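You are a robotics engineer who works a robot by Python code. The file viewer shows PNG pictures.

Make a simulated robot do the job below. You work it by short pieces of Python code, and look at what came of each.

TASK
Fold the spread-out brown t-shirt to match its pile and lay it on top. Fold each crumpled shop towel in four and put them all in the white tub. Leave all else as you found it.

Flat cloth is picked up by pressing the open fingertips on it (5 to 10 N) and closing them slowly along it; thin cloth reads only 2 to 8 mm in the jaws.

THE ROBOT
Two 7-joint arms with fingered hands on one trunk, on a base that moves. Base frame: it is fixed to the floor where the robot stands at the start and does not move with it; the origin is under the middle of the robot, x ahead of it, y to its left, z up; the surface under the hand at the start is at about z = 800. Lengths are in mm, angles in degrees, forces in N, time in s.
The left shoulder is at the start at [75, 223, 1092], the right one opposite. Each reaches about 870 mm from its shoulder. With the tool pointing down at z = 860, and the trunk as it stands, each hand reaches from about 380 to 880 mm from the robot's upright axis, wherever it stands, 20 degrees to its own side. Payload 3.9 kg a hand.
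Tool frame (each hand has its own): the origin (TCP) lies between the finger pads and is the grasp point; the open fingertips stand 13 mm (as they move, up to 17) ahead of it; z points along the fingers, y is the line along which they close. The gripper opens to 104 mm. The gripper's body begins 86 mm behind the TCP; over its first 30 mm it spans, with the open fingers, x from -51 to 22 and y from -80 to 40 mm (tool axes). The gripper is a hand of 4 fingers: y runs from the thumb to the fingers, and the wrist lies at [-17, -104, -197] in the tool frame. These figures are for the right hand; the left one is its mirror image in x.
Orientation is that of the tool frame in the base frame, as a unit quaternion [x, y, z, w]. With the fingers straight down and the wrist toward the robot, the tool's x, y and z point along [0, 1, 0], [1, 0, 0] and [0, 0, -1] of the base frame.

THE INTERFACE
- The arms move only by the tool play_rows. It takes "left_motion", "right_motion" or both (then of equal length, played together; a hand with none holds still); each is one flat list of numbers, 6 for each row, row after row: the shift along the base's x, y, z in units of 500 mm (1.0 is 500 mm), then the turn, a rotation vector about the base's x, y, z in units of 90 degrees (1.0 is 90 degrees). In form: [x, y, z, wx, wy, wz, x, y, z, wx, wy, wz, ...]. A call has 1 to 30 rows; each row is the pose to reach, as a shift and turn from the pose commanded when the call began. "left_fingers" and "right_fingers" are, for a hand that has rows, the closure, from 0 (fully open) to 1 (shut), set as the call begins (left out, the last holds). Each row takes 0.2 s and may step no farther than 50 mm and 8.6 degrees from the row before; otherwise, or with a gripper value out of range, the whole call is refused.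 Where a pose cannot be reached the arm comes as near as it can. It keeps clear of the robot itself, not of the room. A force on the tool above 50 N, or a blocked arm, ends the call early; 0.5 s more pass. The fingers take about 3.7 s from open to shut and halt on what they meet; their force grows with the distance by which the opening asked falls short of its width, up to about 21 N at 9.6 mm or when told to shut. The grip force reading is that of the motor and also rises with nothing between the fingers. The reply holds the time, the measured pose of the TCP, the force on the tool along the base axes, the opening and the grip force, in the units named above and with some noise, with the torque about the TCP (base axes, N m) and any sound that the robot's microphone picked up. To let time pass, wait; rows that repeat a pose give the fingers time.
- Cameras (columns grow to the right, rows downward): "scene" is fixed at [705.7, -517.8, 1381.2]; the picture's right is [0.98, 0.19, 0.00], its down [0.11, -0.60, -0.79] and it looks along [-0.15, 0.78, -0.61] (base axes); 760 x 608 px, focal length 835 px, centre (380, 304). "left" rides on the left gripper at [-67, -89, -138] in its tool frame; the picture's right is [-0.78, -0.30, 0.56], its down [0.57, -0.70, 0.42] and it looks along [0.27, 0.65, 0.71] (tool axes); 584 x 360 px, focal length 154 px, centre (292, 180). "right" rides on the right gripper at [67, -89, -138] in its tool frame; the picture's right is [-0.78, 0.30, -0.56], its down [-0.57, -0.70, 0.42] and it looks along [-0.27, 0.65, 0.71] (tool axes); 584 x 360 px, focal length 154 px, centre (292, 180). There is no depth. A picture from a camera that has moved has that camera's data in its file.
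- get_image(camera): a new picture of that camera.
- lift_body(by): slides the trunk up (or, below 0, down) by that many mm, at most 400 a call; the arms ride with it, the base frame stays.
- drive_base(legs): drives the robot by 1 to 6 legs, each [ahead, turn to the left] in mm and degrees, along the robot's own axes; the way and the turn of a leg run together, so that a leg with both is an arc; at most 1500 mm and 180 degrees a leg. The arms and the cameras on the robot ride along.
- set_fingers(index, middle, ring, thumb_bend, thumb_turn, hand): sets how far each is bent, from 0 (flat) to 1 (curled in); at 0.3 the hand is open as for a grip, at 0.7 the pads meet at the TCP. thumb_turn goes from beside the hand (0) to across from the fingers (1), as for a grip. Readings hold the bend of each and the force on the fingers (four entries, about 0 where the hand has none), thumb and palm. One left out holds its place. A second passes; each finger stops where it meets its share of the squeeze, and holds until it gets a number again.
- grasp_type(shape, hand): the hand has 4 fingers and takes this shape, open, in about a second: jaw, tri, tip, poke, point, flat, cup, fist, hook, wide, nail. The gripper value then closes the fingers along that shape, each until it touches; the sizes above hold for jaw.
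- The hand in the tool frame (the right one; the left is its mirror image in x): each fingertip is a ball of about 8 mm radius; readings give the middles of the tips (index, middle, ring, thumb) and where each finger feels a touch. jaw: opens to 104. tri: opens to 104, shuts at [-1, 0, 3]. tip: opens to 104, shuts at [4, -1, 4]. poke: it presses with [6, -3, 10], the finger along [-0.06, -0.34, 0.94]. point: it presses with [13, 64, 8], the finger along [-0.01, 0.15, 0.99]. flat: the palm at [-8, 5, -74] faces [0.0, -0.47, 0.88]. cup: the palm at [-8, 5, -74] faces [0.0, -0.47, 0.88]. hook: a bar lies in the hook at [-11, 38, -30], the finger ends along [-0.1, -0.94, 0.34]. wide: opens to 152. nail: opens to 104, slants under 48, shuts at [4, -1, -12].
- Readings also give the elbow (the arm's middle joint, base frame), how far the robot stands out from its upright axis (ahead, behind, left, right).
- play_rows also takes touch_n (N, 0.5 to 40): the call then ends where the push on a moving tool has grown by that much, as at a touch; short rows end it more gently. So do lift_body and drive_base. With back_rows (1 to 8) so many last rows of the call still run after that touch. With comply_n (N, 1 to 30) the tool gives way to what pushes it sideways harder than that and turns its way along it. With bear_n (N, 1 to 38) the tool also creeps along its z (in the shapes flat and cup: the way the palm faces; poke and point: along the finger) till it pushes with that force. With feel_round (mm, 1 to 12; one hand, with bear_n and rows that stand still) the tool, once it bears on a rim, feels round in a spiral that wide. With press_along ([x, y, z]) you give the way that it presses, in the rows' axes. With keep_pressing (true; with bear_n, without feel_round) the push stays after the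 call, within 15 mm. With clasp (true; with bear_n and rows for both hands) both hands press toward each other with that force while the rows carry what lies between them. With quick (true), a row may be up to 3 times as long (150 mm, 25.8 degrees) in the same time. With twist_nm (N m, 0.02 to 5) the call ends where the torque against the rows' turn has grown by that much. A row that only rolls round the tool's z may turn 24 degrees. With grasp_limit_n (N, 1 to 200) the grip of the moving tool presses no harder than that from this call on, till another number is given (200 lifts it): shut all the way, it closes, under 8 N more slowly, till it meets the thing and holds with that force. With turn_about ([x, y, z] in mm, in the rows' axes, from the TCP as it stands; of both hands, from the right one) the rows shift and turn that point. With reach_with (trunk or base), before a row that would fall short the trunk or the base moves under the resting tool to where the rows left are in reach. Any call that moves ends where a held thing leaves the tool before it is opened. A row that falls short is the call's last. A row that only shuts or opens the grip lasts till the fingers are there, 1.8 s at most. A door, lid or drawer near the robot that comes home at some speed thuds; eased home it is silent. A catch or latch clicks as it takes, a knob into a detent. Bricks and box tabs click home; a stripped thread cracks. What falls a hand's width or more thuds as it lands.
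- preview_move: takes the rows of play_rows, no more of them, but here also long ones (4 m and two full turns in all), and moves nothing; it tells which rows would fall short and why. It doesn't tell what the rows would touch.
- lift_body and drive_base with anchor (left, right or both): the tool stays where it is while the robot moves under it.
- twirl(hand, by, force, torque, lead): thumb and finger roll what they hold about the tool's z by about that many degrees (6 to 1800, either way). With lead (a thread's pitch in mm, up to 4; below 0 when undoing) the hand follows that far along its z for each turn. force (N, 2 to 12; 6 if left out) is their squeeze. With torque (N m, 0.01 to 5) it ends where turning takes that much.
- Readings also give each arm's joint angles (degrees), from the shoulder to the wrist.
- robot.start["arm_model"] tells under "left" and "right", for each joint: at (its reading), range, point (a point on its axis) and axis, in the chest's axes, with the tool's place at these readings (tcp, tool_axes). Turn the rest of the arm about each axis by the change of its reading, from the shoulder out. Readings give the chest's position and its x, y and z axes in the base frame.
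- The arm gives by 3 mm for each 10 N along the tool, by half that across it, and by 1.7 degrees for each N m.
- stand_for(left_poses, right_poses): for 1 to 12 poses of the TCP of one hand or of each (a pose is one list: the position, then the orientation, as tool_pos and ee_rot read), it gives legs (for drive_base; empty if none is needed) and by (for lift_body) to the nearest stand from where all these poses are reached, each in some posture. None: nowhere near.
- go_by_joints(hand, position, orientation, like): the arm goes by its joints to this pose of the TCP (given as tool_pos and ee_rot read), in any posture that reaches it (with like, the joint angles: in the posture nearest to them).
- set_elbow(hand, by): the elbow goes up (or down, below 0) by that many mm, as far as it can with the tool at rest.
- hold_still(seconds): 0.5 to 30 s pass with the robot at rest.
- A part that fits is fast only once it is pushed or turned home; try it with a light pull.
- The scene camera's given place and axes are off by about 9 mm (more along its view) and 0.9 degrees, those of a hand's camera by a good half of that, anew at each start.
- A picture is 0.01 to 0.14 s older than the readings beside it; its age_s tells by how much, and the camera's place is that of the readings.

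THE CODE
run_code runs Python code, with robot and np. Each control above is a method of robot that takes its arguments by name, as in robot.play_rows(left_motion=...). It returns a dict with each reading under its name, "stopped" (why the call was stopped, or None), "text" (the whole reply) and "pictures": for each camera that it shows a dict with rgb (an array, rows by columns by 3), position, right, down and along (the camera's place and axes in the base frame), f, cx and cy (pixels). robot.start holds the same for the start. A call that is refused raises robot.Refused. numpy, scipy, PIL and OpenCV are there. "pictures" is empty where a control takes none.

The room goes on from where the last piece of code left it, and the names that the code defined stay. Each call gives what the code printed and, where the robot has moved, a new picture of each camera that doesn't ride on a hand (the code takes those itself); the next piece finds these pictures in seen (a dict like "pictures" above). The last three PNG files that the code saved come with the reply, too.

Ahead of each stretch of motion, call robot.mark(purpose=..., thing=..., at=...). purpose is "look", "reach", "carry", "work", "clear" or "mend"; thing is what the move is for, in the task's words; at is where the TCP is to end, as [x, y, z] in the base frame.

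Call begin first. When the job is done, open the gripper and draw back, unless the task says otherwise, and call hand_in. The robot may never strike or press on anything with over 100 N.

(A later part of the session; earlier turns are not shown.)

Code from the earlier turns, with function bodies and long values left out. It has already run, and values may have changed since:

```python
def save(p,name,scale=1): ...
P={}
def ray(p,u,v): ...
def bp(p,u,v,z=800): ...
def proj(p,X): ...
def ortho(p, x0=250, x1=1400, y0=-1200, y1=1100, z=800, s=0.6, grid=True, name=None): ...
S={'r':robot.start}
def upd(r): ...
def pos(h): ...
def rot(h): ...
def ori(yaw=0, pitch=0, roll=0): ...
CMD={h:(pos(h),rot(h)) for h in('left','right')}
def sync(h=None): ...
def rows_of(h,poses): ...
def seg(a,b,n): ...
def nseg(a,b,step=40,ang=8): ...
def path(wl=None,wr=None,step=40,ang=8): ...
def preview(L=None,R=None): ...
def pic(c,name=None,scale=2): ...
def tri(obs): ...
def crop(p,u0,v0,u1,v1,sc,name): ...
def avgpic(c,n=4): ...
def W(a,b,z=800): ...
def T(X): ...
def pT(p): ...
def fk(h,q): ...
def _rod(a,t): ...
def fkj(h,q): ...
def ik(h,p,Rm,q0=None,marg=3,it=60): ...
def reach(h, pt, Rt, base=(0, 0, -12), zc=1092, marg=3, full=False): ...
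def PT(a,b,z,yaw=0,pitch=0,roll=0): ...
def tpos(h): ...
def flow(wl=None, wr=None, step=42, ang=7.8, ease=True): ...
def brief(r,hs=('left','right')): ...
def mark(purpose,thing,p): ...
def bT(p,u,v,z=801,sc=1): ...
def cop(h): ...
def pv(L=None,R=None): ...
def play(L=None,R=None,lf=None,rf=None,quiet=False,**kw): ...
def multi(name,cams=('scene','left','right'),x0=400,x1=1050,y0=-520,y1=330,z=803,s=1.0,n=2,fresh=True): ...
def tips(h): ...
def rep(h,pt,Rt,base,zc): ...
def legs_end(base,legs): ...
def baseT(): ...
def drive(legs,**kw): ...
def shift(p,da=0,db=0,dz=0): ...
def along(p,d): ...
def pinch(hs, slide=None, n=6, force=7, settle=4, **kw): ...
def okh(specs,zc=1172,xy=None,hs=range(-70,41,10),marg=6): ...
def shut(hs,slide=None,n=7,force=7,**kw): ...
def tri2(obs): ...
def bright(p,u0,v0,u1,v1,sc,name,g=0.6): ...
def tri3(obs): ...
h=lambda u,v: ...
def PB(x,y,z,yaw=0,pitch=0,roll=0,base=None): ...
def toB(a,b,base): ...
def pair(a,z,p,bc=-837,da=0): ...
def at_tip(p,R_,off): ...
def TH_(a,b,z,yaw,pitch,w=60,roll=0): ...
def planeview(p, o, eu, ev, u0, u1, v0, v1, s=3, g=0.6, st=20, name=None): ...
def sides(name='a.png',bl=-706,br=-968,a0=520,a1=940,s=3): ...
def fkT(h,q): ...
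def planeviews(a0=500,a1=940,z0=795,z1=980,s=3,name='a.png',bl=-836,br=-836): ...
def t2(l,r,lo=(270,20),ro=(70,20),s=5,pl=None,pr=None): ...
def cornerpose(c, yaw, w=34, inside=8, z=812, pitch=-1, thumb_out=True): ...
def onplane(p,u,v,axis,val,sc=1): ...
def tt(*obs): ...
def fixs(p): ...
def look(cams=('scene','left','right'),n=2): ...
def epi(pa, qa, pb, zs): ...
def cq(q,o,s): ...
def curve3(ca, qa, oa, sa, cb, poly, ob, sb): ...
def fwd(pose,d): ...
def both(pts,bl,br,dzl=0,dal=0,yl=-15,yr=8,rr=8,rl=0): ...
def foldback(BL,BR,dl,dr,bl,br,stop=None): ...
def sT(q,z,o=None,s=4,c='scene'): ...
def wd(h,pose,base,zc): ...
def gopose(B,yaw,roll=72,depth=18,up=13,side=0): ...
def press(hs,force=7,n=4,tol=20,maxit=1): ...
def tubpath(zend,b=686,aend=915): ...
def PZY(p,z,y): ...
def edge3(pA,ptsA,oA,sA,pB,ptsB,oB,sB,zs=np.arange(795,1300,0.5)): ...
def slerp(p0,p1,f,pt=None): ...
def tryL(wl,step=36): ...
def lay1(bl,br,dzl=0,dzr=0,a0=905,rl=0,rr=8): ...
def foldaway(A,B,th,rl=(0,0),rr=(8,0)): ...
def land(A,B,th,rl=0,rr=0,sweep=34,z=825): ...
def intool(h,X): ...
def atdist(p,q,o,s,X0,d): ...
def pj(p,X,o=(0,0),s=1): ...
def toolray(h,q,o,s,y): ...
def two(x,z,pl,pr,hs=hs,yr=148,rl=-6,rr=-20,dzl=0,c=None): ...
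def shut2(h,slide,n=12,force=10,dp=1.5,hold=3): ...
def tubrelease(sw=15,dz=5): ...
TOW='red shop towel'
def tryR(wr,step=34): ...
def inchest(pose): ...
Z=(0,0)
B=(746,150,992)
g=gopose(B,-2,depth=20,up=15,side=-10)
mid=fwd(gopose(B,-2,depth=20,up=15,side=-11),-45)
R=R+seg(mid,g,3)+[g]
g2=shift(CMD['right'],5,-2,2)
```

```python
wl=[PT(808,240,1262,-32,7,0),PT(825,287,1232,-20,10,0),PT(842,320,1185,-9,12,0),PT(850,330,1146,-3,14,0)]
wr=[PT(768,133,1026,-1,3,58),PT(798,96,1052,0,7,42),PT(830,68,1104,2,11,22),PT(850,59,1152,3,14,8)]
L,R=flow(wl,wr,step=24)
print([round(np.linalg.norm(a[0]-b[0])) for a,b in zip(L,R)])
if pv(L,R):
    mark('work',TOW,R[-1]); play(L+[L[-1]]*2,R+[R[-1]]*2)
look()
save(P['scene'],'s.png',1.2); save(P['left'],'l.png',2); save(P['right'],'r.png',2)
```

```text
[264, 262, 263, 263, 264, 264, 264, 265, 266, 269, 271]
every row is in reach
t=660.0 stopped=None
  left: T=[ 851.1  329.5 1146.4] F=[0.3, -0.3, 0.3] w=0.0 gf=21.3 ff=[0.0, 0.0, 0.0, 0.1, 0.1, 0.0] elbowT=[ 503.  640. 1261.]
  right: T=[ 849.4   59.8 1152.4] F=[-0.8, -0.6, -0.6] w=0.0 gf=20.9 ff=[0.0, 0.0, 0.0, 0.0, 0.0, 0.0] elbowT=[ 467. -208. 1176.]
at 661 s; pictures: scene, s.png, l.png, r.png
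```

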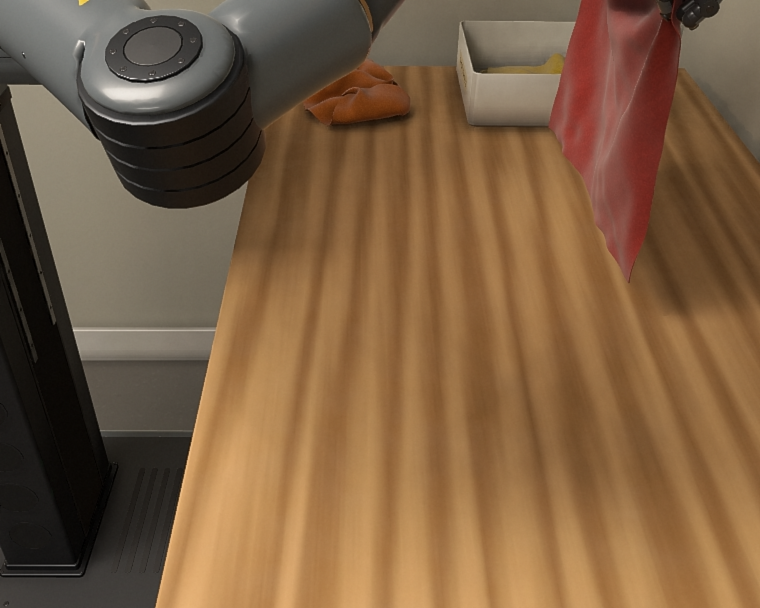

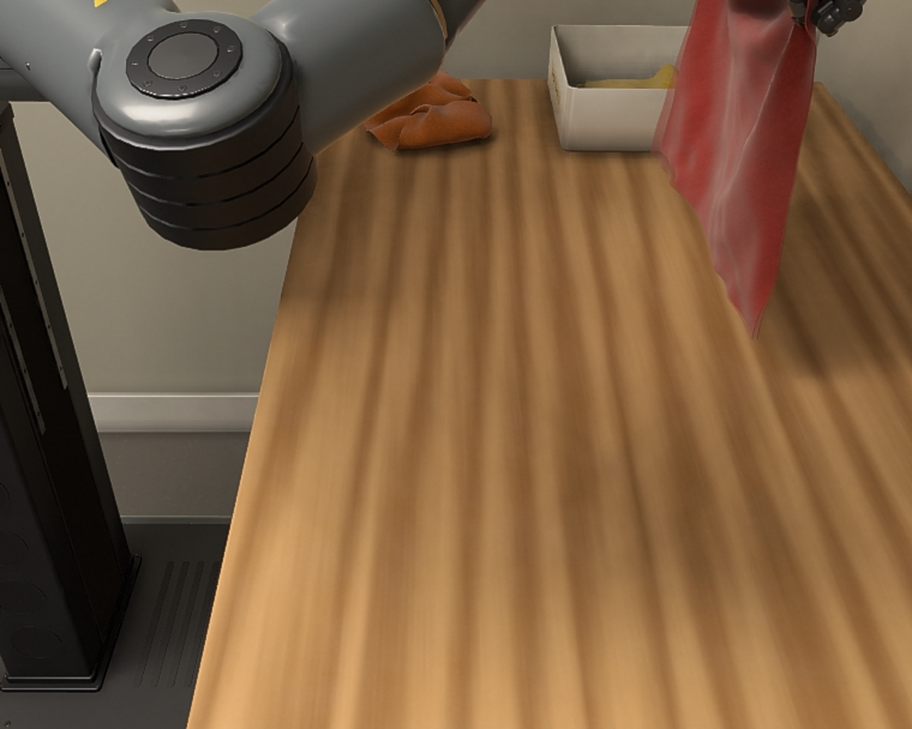

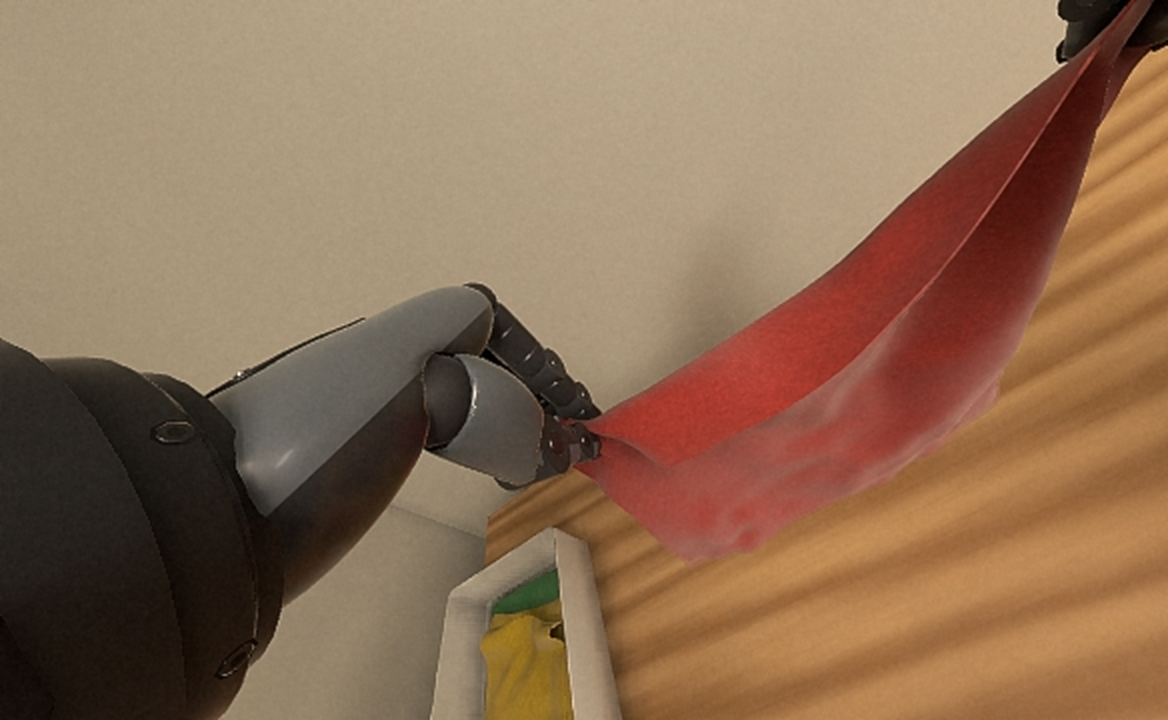

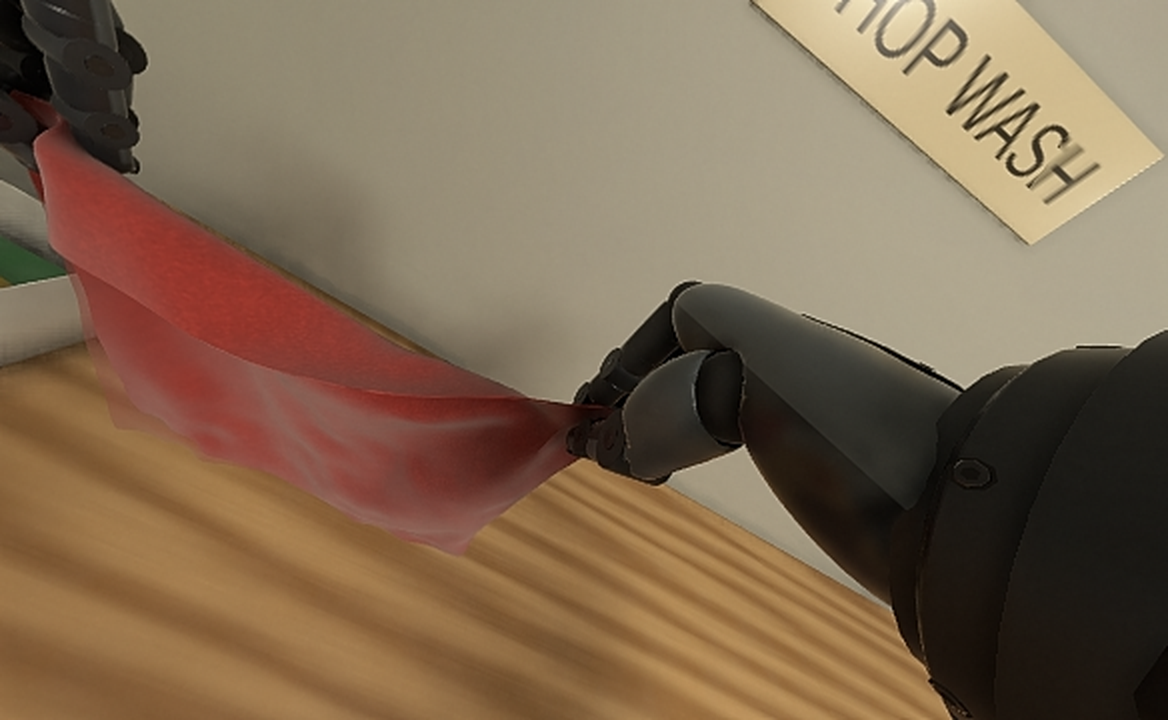

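```python
look(n=1)
bright(P['right'],0,20,320,290,3.6,'r.png',0.7); bright(P['left'],270,0,584,300,3.6,'l.png',0.7); bright(P['scene'],520,0,760,300,3.6,'s.png',0.7)
print(S['r']['left_ft_force'],S['r']['right_ft_force'])
```

```text
[0.3, -0.3, 0.3] [-0.8, -0.6, -0.6]
at 662 s; pictures: r.png, l.png, s.png
```

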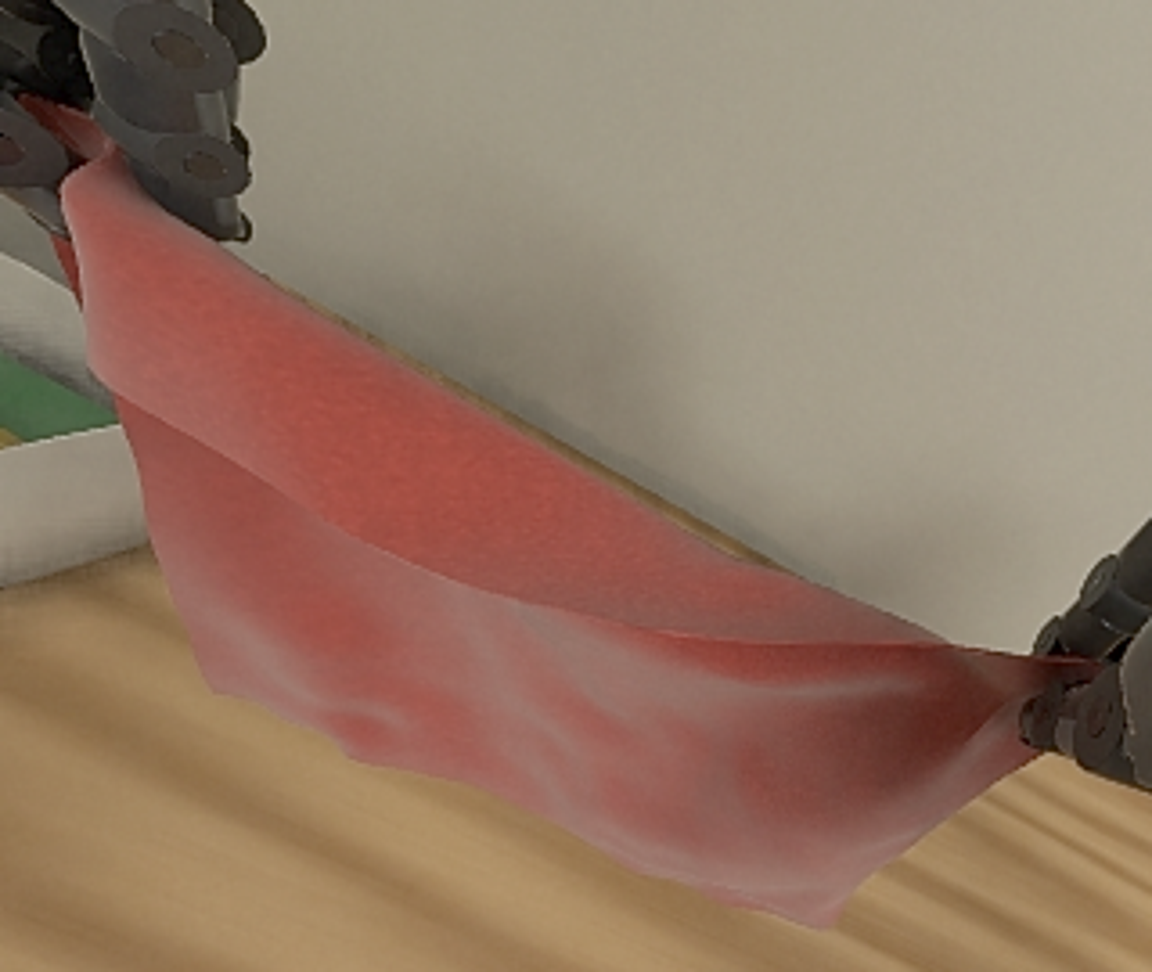

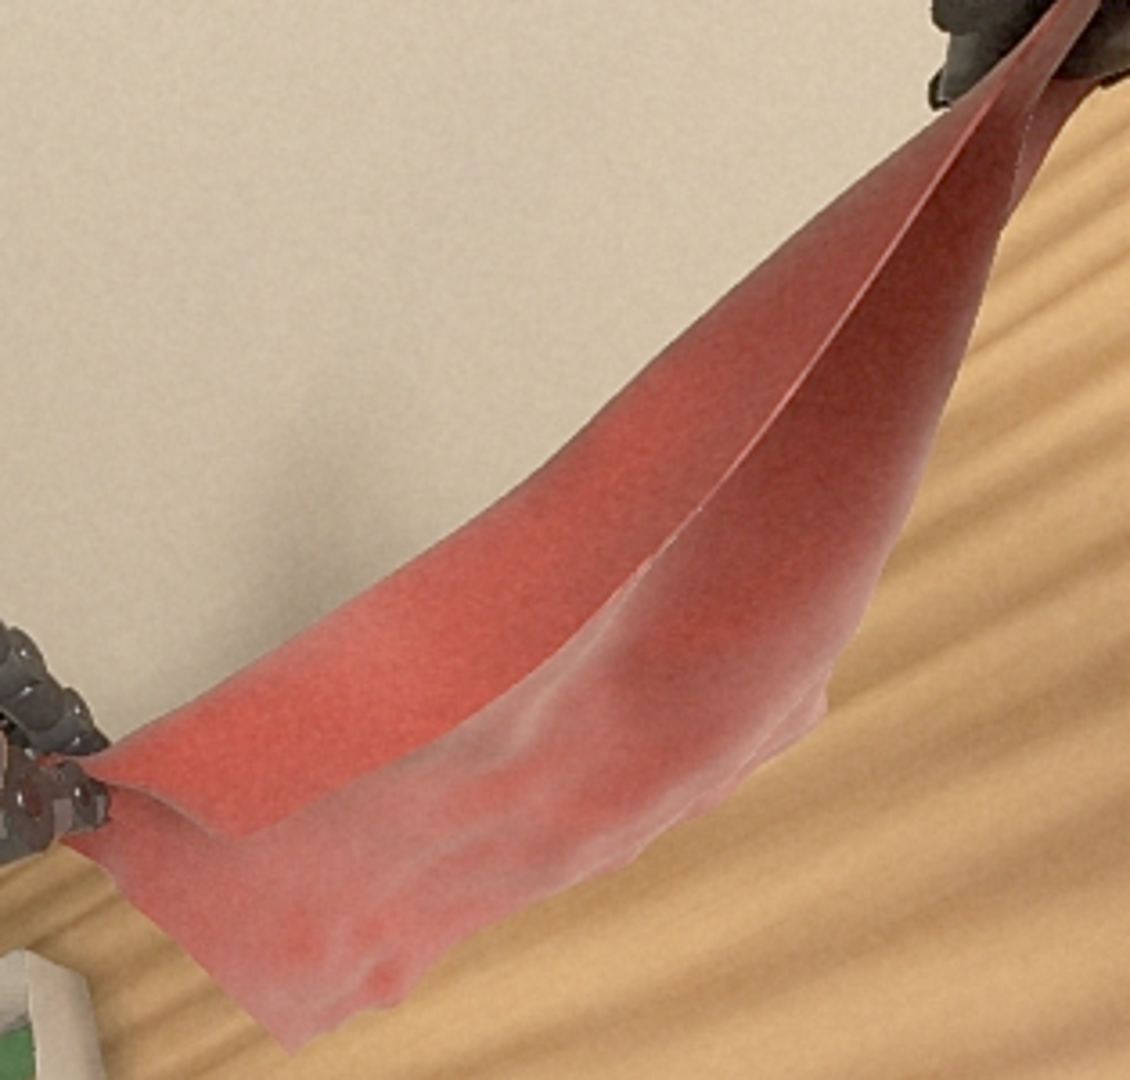

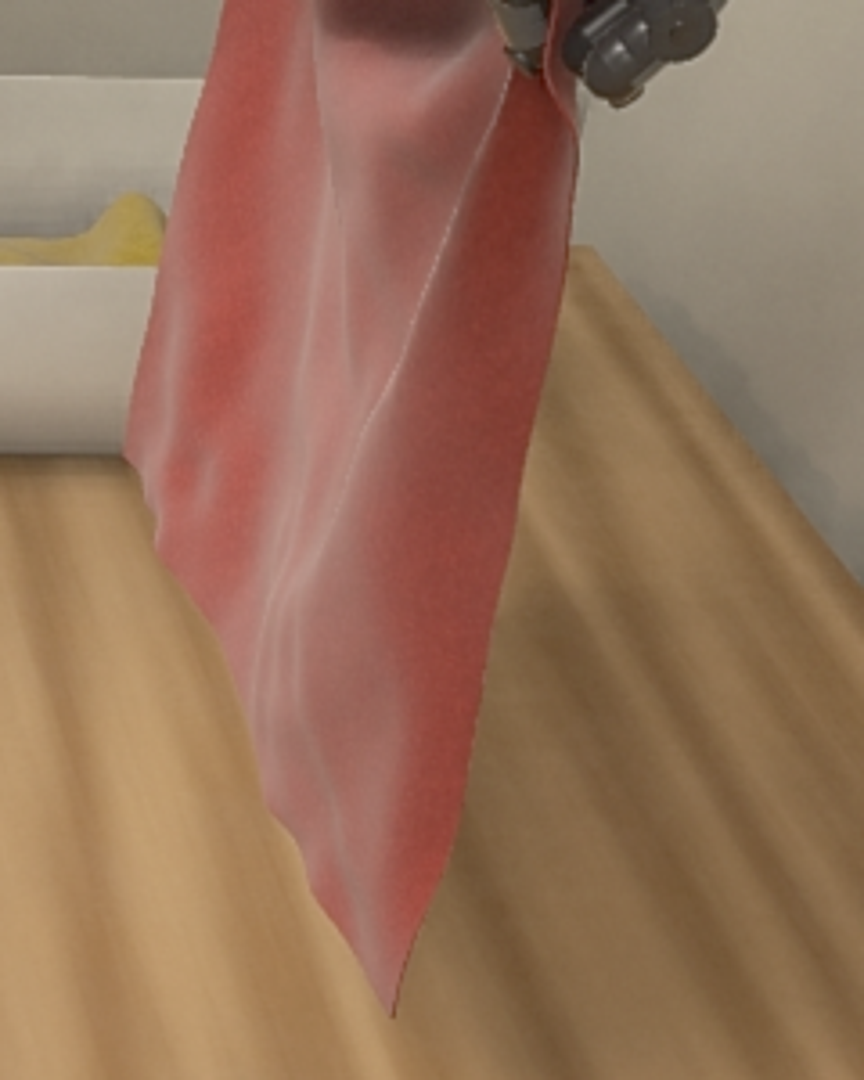

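```python
oR,oL,oS=(0,20),(270,0),(520,0)
print('BL',tt(('right',(213,693),oR,3.6),('left',(293,1052),oL,3.6),('scene',(127,455),oS,3.6)))
print('BR',tt(('right',(832,928),oR,3.6),('left',(826,712),oL,3.6),('scene',(394,1017),oS,3.6)))
print('cuff tip',tt(('right',(92,365),oR,3.6),('left',(230,838),oL,3.6)))
edge3(P['right'],[(62,190),(75,280),(92,365),(200,440),(350,535),(500,595),(650,632),(800,645),(950,645)],oR,3.6,P['left'],[(75,768),(140,790),(230,838),(330,795),(450,730),(560,650),(700,508),(850,300),(990,100),(1060,0)],oL,3.6)
print('ridge'); edge3(P['right'],[(200,228),(400,358),(600,480),(800,582)],oR,3.6,P['left'],[(105,752),(300,635),(550,462),(750,275),(950,108)],oL,3.6)
print('tip',atdist(P['right'],(22,95),oR,3.6,tpos('left'),35))
```

```text
BL (array([835., 384., 878.]), [[0.1, -1.1], [1.3, 1.8], [1.5, 0.1]])
BR (array([862.,  58., 856.]), [[-0.5, -0.2], [4.0, 2.1], [5.4, -0.9]])
cuff tip (array([ 817.,  303., 1118.]), [[0.6, -0.6], [0.4, 0.6]])
(62, 190) [ 832.  319. 1149.] 0.1
(75, 280) [ 823.  309. 1134.] 0.1
(92, 365) [ 813.  296. 1123.] 0.1
(200, 440) [ 810.  270. 1122.] 0.1
(350, 535) [ 812.  240. 1111.] 2.6
(500, 595) [ 838.  232. 1070.] 0.5
(650, 632) [ 824.  170. 1117.] 0.2
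(800, 645) [ 831.  133. 1134.] 0.3
(950, 645) [ 835.   97. 1160.] 0.1
ridge
(200, 228) [ 845.  308. 1146.] 0.1
(400, 358) [ 845.  260. 1140.] 0.1
(600, 480) [ 837.  198. 1147.] 0.0
(800, 582) [ 878.  154. 1104.] 0.4
tip [array([ 830.,  314., 1170.]), array([ 855.,  364., 1145.])]
at 662 s; pictures: none, as the robot has not moved
```

```python
L,R=lay1(330,58,dzl=-24,dzr=0,a0=845,rl=0,rr=8)
print([round(np.linalg.norm(a[0]-b[0])) for a,b in zip(L,R)])
if pv(L,R):
    mark('work',TOW,R[-1]); play(L,R)
look()
save(P['scene'],'s.png',1.5); save(P['left'],'l.png',2); save(P['right'],'r.png',2)
```

```text
[271, 273, 273, 273, 273, 273, 273, 273, 273, 273, 273, 273, 273, 273, 273, 273]
right hand would fall short: row 14, 15, 16 (row 14: the arm would meet the robot's body; short by 8.0 mm and 0.0 degrees; another posture of the arm reaches the last pose; with reach_with the robot looks for a place from which the rows are in reach)
at 662 s; pictures: scene, s.png, l.png, r.png
```

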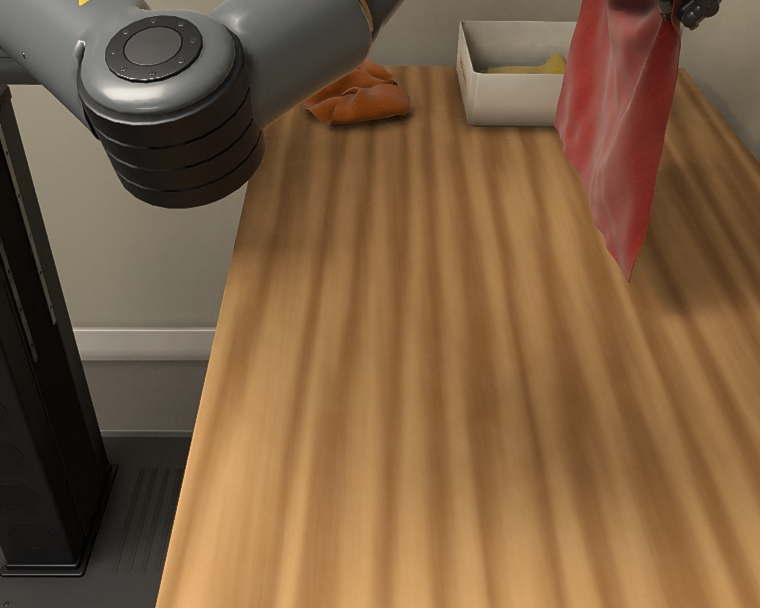

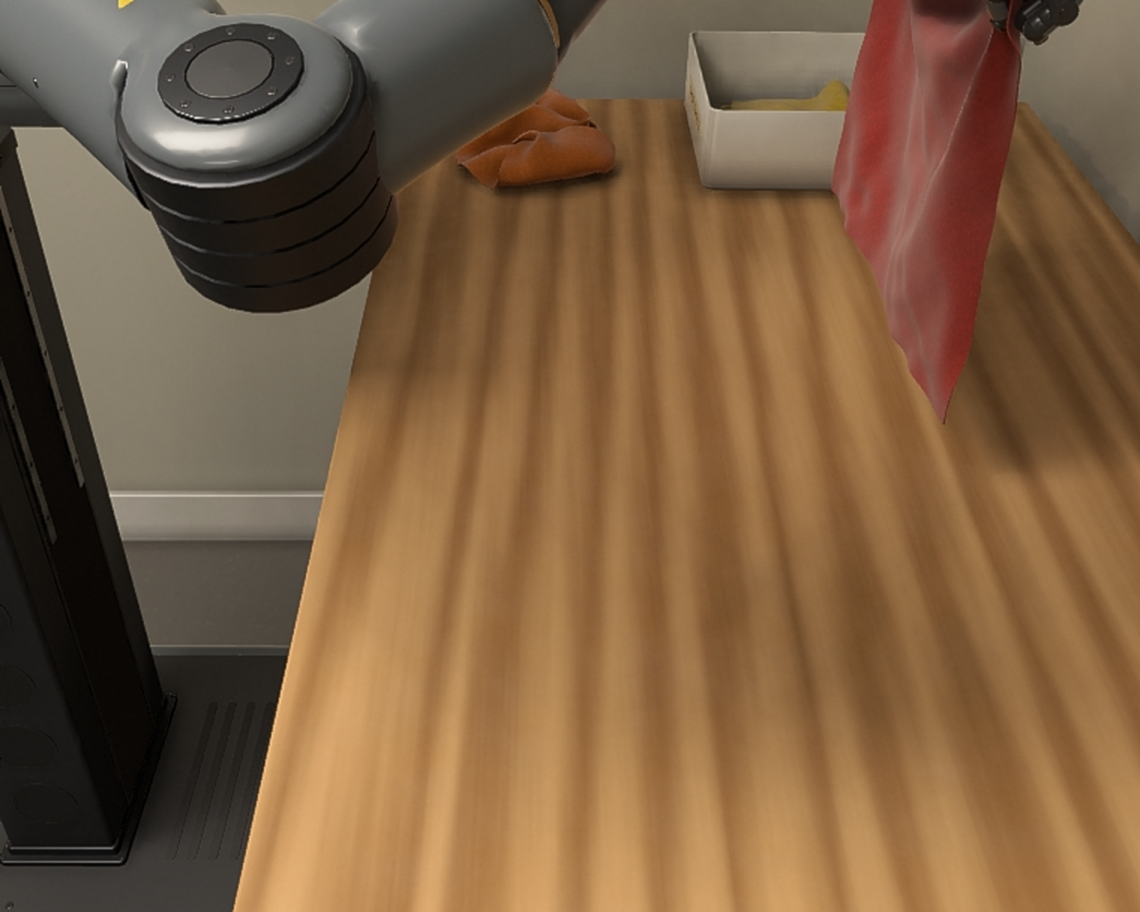

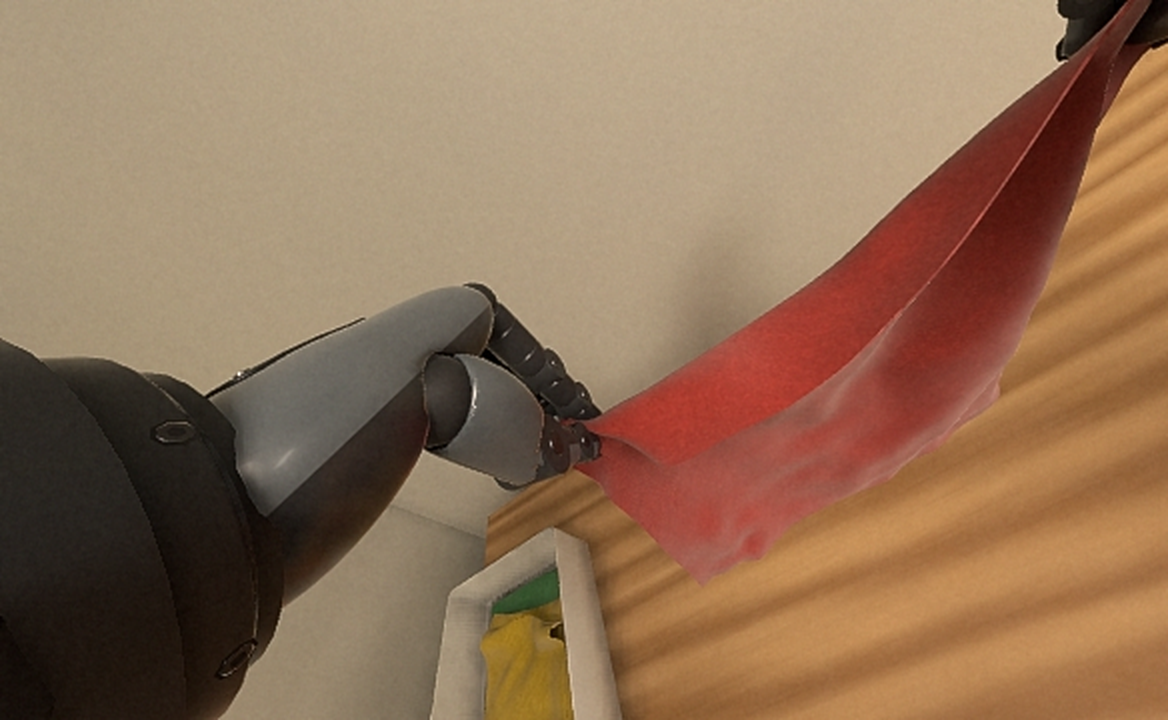

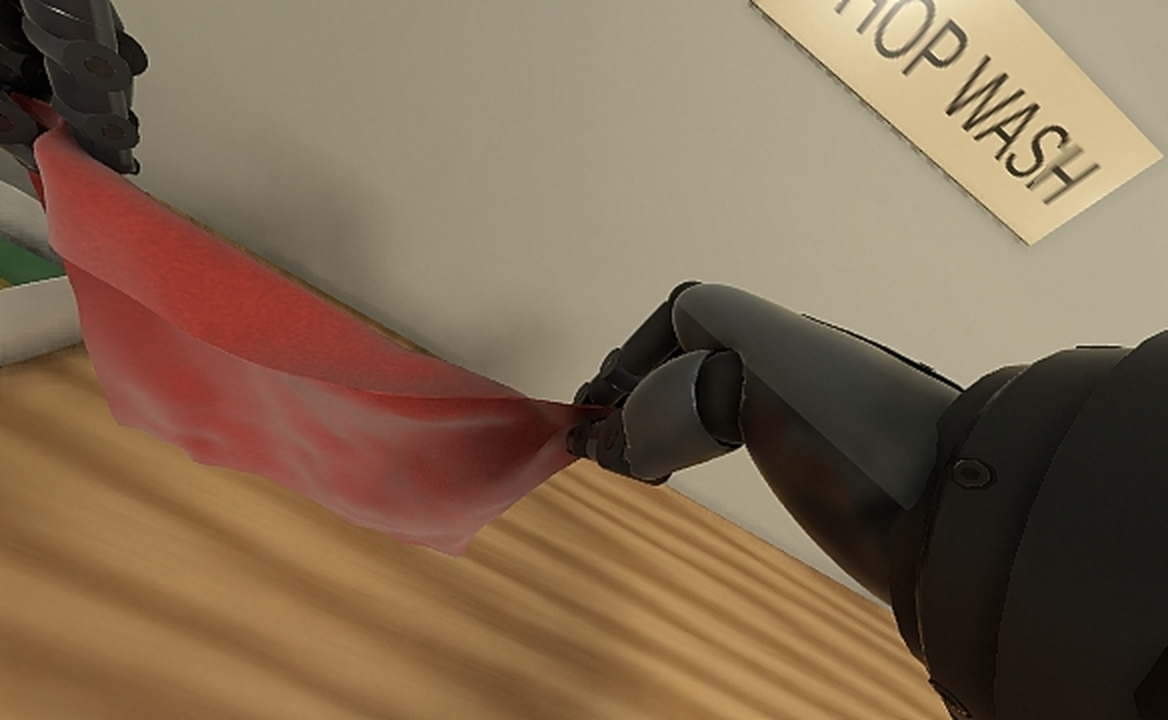

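```python
for a0,bl,rr in [(865,320,8),(875,320,8),(885,320,8),(895,320,8)]:
    L,R=lay1(bl,bl-272,dzl=-24,dzr=0,a0=a0,rl=0,rr=rr); print(a0,end=' ')
    if pv(L,R): break
else: L=None
if L:
    mark('work',TOW,R[-1]); play(L,R)
look()
save(P['scene'],'s.png',1.5); save(P['left'],'l.png',2); save(P['right'],'r.png',2)
```

```text
865 every row is in reach
t=665.6 stopped=None
  left: T=[610.5 319.6 903.5] F=[-0.1, 0.1, 0.2] w=0.0 gf=20.8 ff=[0.0, 0.1, 0.1, 0.1, 0.1, 0.0] elbowT=[ 437.  682. 1153.]
  right: T=[609.3  48.4 927.7] F=[-0.7, -0.6, -0.3] w=0.0 gf=21.0 ff=[0.0, 0.0, 0.1, 0.1, 0.0, 0.0] elbowT=[185.  16. 944.]
at 666 s; pictures: scene, s.png, l.png, r.png
```

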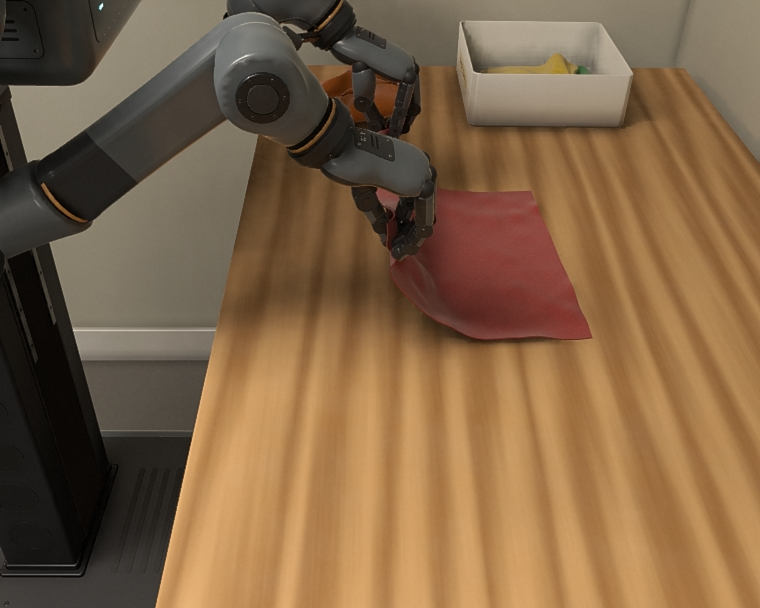

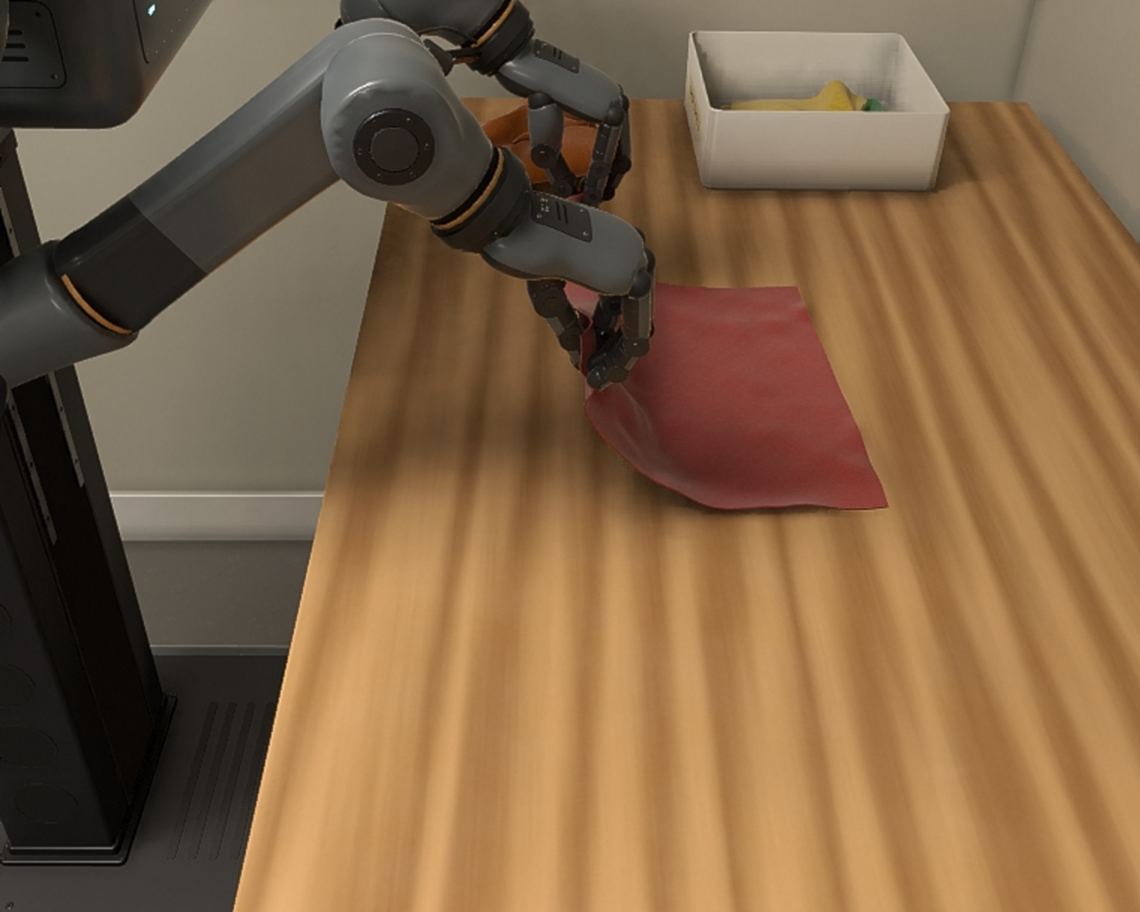

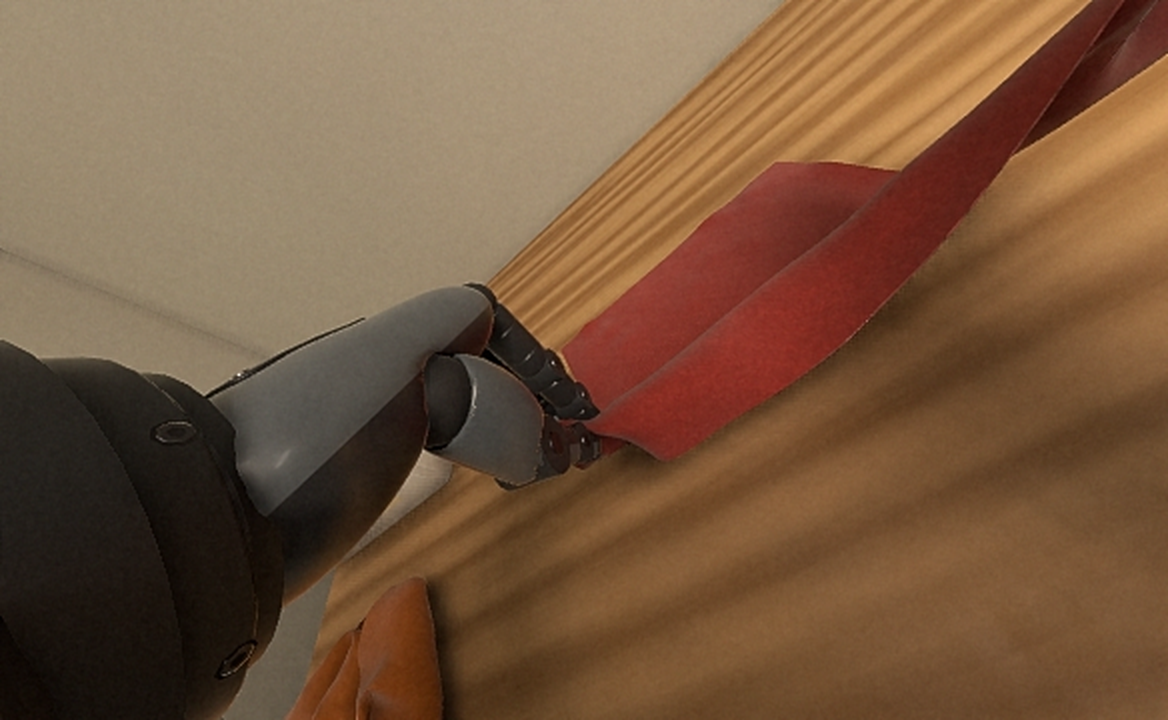

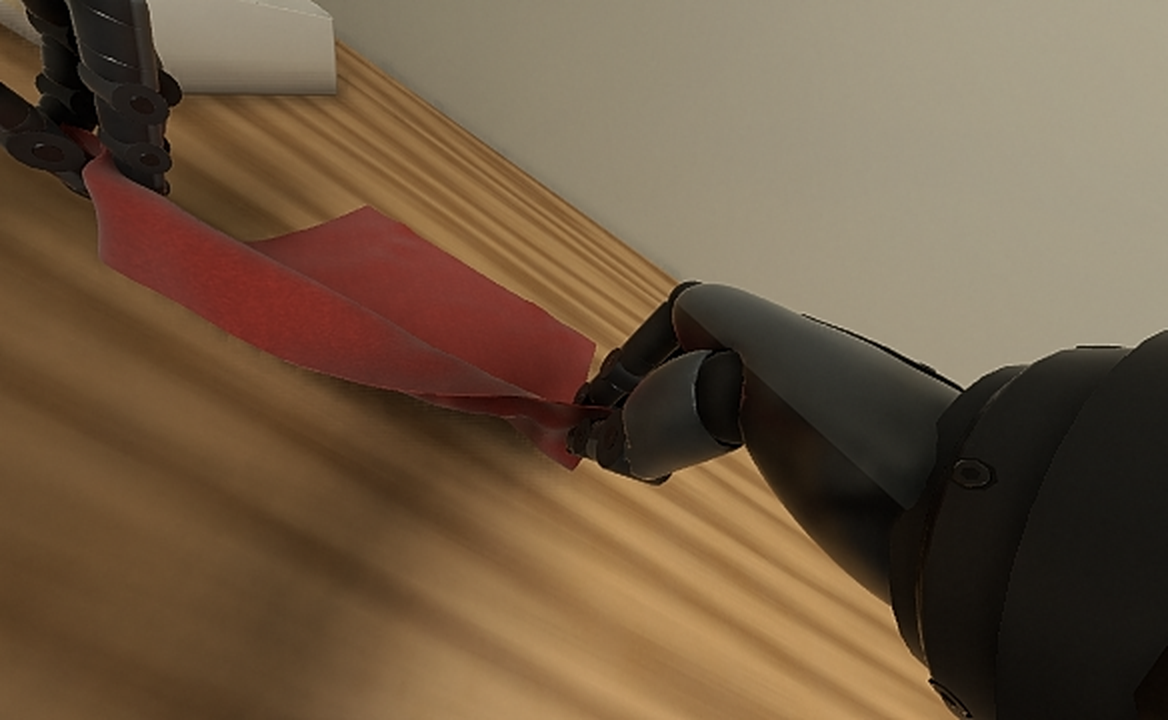

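```python
for q in [(797,287),(887,507),(740,509),(660,284),(850,410)]: print(q,bT(P['scene'],*q,z=802,sc=1.5))
print(bT(P['right'],367,207,802,2),bT(P['right'],595,344,802,2),bT(P['left'],777,162,802,2),bT(P['left'],562,350,802,2))
```

```text
(797, 287) [802.2 342.  802. ]
(887, 507) [817.3  29.6 802. ]
(740, 509) [711.6  29.7 802. ]
(660, 284) [677.4 350.2 802. ]
(850, 410) [813.7 149.  802. ]
[802.1 350.4 802. ] [819.4  37.3 802. ] [822.   44.7 802. ] [804.6 359.5 802. ]
at 666 s; pictures: none, as the robot has not moved
```

```python
def foldaway(A,B,th,rl=(0,0),rr=(8,0),dzl=0,dzr=0):
    u=np.array([np.cos(np.radians(th)),np.sin(np.radians(th))])
    pts=[(-150,948,3,1),(-90,922,-4,.7),(-42,880,-12,.3),(-12,846,-20,0)]
    f=lambda r,i: r[0]+(r[1]-r[0])*i/3
    return flow([PT(*(np.array(A)+u*(x-dzl*k*0.6)),z+dzl*k,th-3+2*i,p,f(rl,i)) for i,(x,z,p,k) in enumerate(pts)],[PT(*(np.array(B)+u*(x-dzr*k*0.6)),z+dzr*k,th+3-2*i,p,f(rr,i)) for i,(x,z,p,k) in enumerate(pts)],step=28)
A,B,th=(761,319),(795,51),3
L,R=foldaway(A,B,th,dzl=-22)
print([round(np.linalg.norm(a[0]-b[0])) for a,b in zip(L,R)])
if pv(L,R):
    mark('work',TOW,R[-1]); play(L,R)
look()
bright(P['scene'],340,100,660,380,3.6,'s.png',0.7); save(P['left'],'l.png',2); save(P['right'],'r.png',2)
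```

```text
[272, 270, 270, 270, 270, 270, 270, 270, 270]
every row is in reach
t=668.2 stopped=None
  left: T=[749.7 318.5 846.5] F=[-0.2, -0.2, 0.2] w=0.0 gf=20.8 ff=[0.0, 0.0, 0.0, 0.0, 0.1, 0.0] elbowT=[ 512.  608. 1148.]
  right: T=[781.9  51.4 846.8] F=[-0.4, -0.2, -0.5] w=0.0 gf=21.0 ff=[0.0, 0.0, 0.0, 0.1, 0.0, 0.0] elbowT=[421. -42. 981.]
at 668 s; pictures: scene, s.png, l.png, r.png
```

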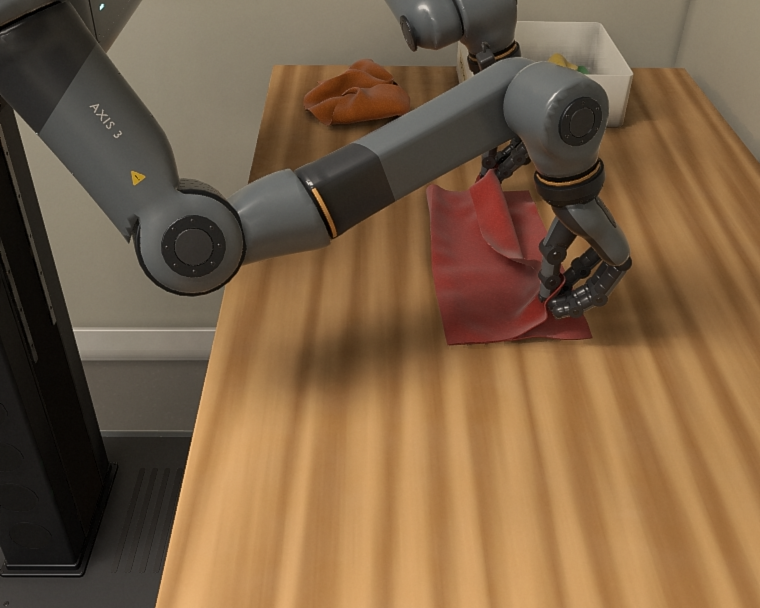

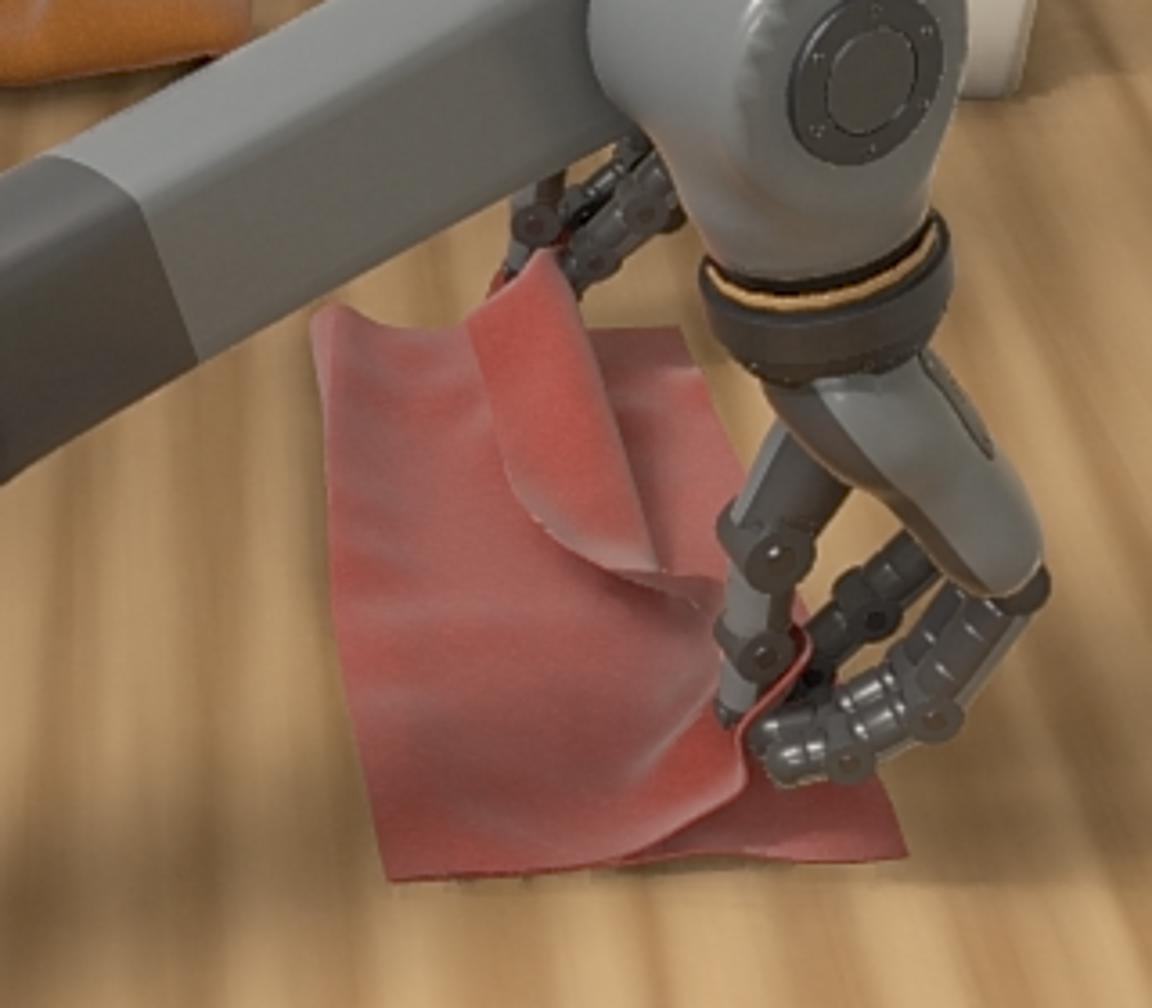

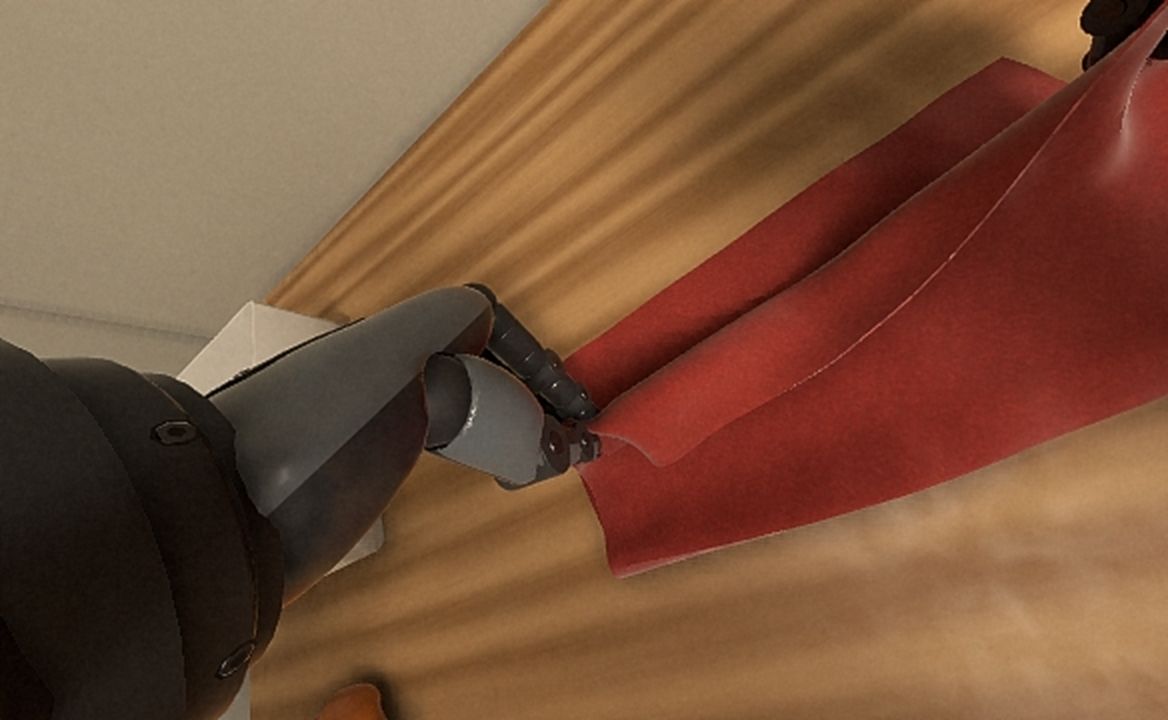

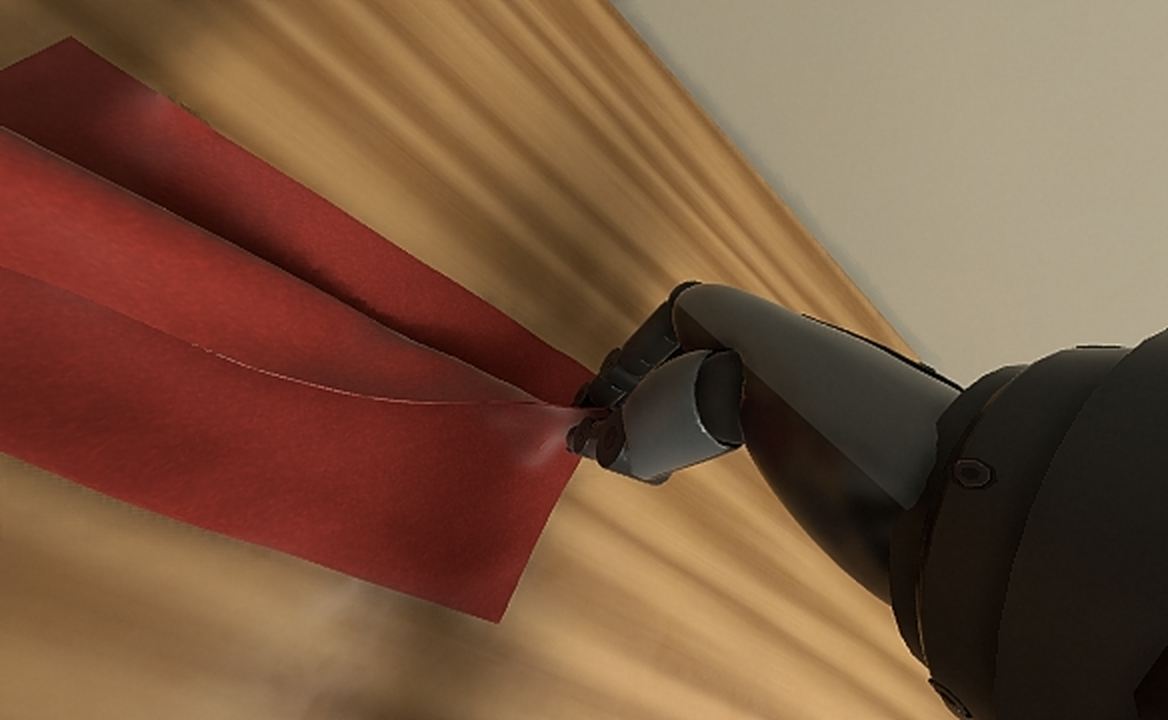

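```python
so=(340,100)
for q,z in [((388,881),802),((335,600),803),((312,325),806),((905,855),802),((680,327),802)]: print(q,sT(q,z,so,3.6))
print(bT(P['right'],499,623,802,2),bT(P['left'],617,577,804,2))
print('cuff',tt(('scene',(468,320),so,3.6),('left',(660,464),Z,2)))
edge3(P['scene'],[(540,250),(505,285),(468,320),(490,400),(512,480),(570,550),(650,590)],so,3.6,P['left'],[(590,430),(620,438),(660,464),(720,428),(790,392),(860,342),(950,260),(1030,160),(1090,85)],Z,2)
print(tips('left'))
bright(P['scene'],440,130,560,260,8,'s.png',0.6); bright(P['left'],260,170,380,270,9,'l.png',0.6)
```

```text
(388, 881) [662.  22. 802.]
(335, 600) [655. 165. 803.]
(312, 325) [658. 342. 806.]
(905, 855) [817.  31. 802.]
(680, 327) [799. 344. 802.]
[666.1  23.  802. ] [661.1 354.8 804. ]
cuff (array([712., 291., 837.]), [[0.8, 0.1], [0.3, 1.1]])
(540, 250) [736. 304. 858.] 0.1
(505, 285) [717. 254. 871.] 0.2
(468, 320) [710. 291. 837.] 2.4
(490, 400) [716. 260. 822.] 0.2
(512, 480) [719. 215. 817.] 0.1
(570, 550) [732. 163. 823.] 0.3
(650, 590) [751. 121. 837.] 0.3
[[751. 313. 841.]
 [750. 330. 840.]
 [746. 347. 846.]
 [738. 319. 847.]]
at 668 s; pictures: s.png, l.png
```

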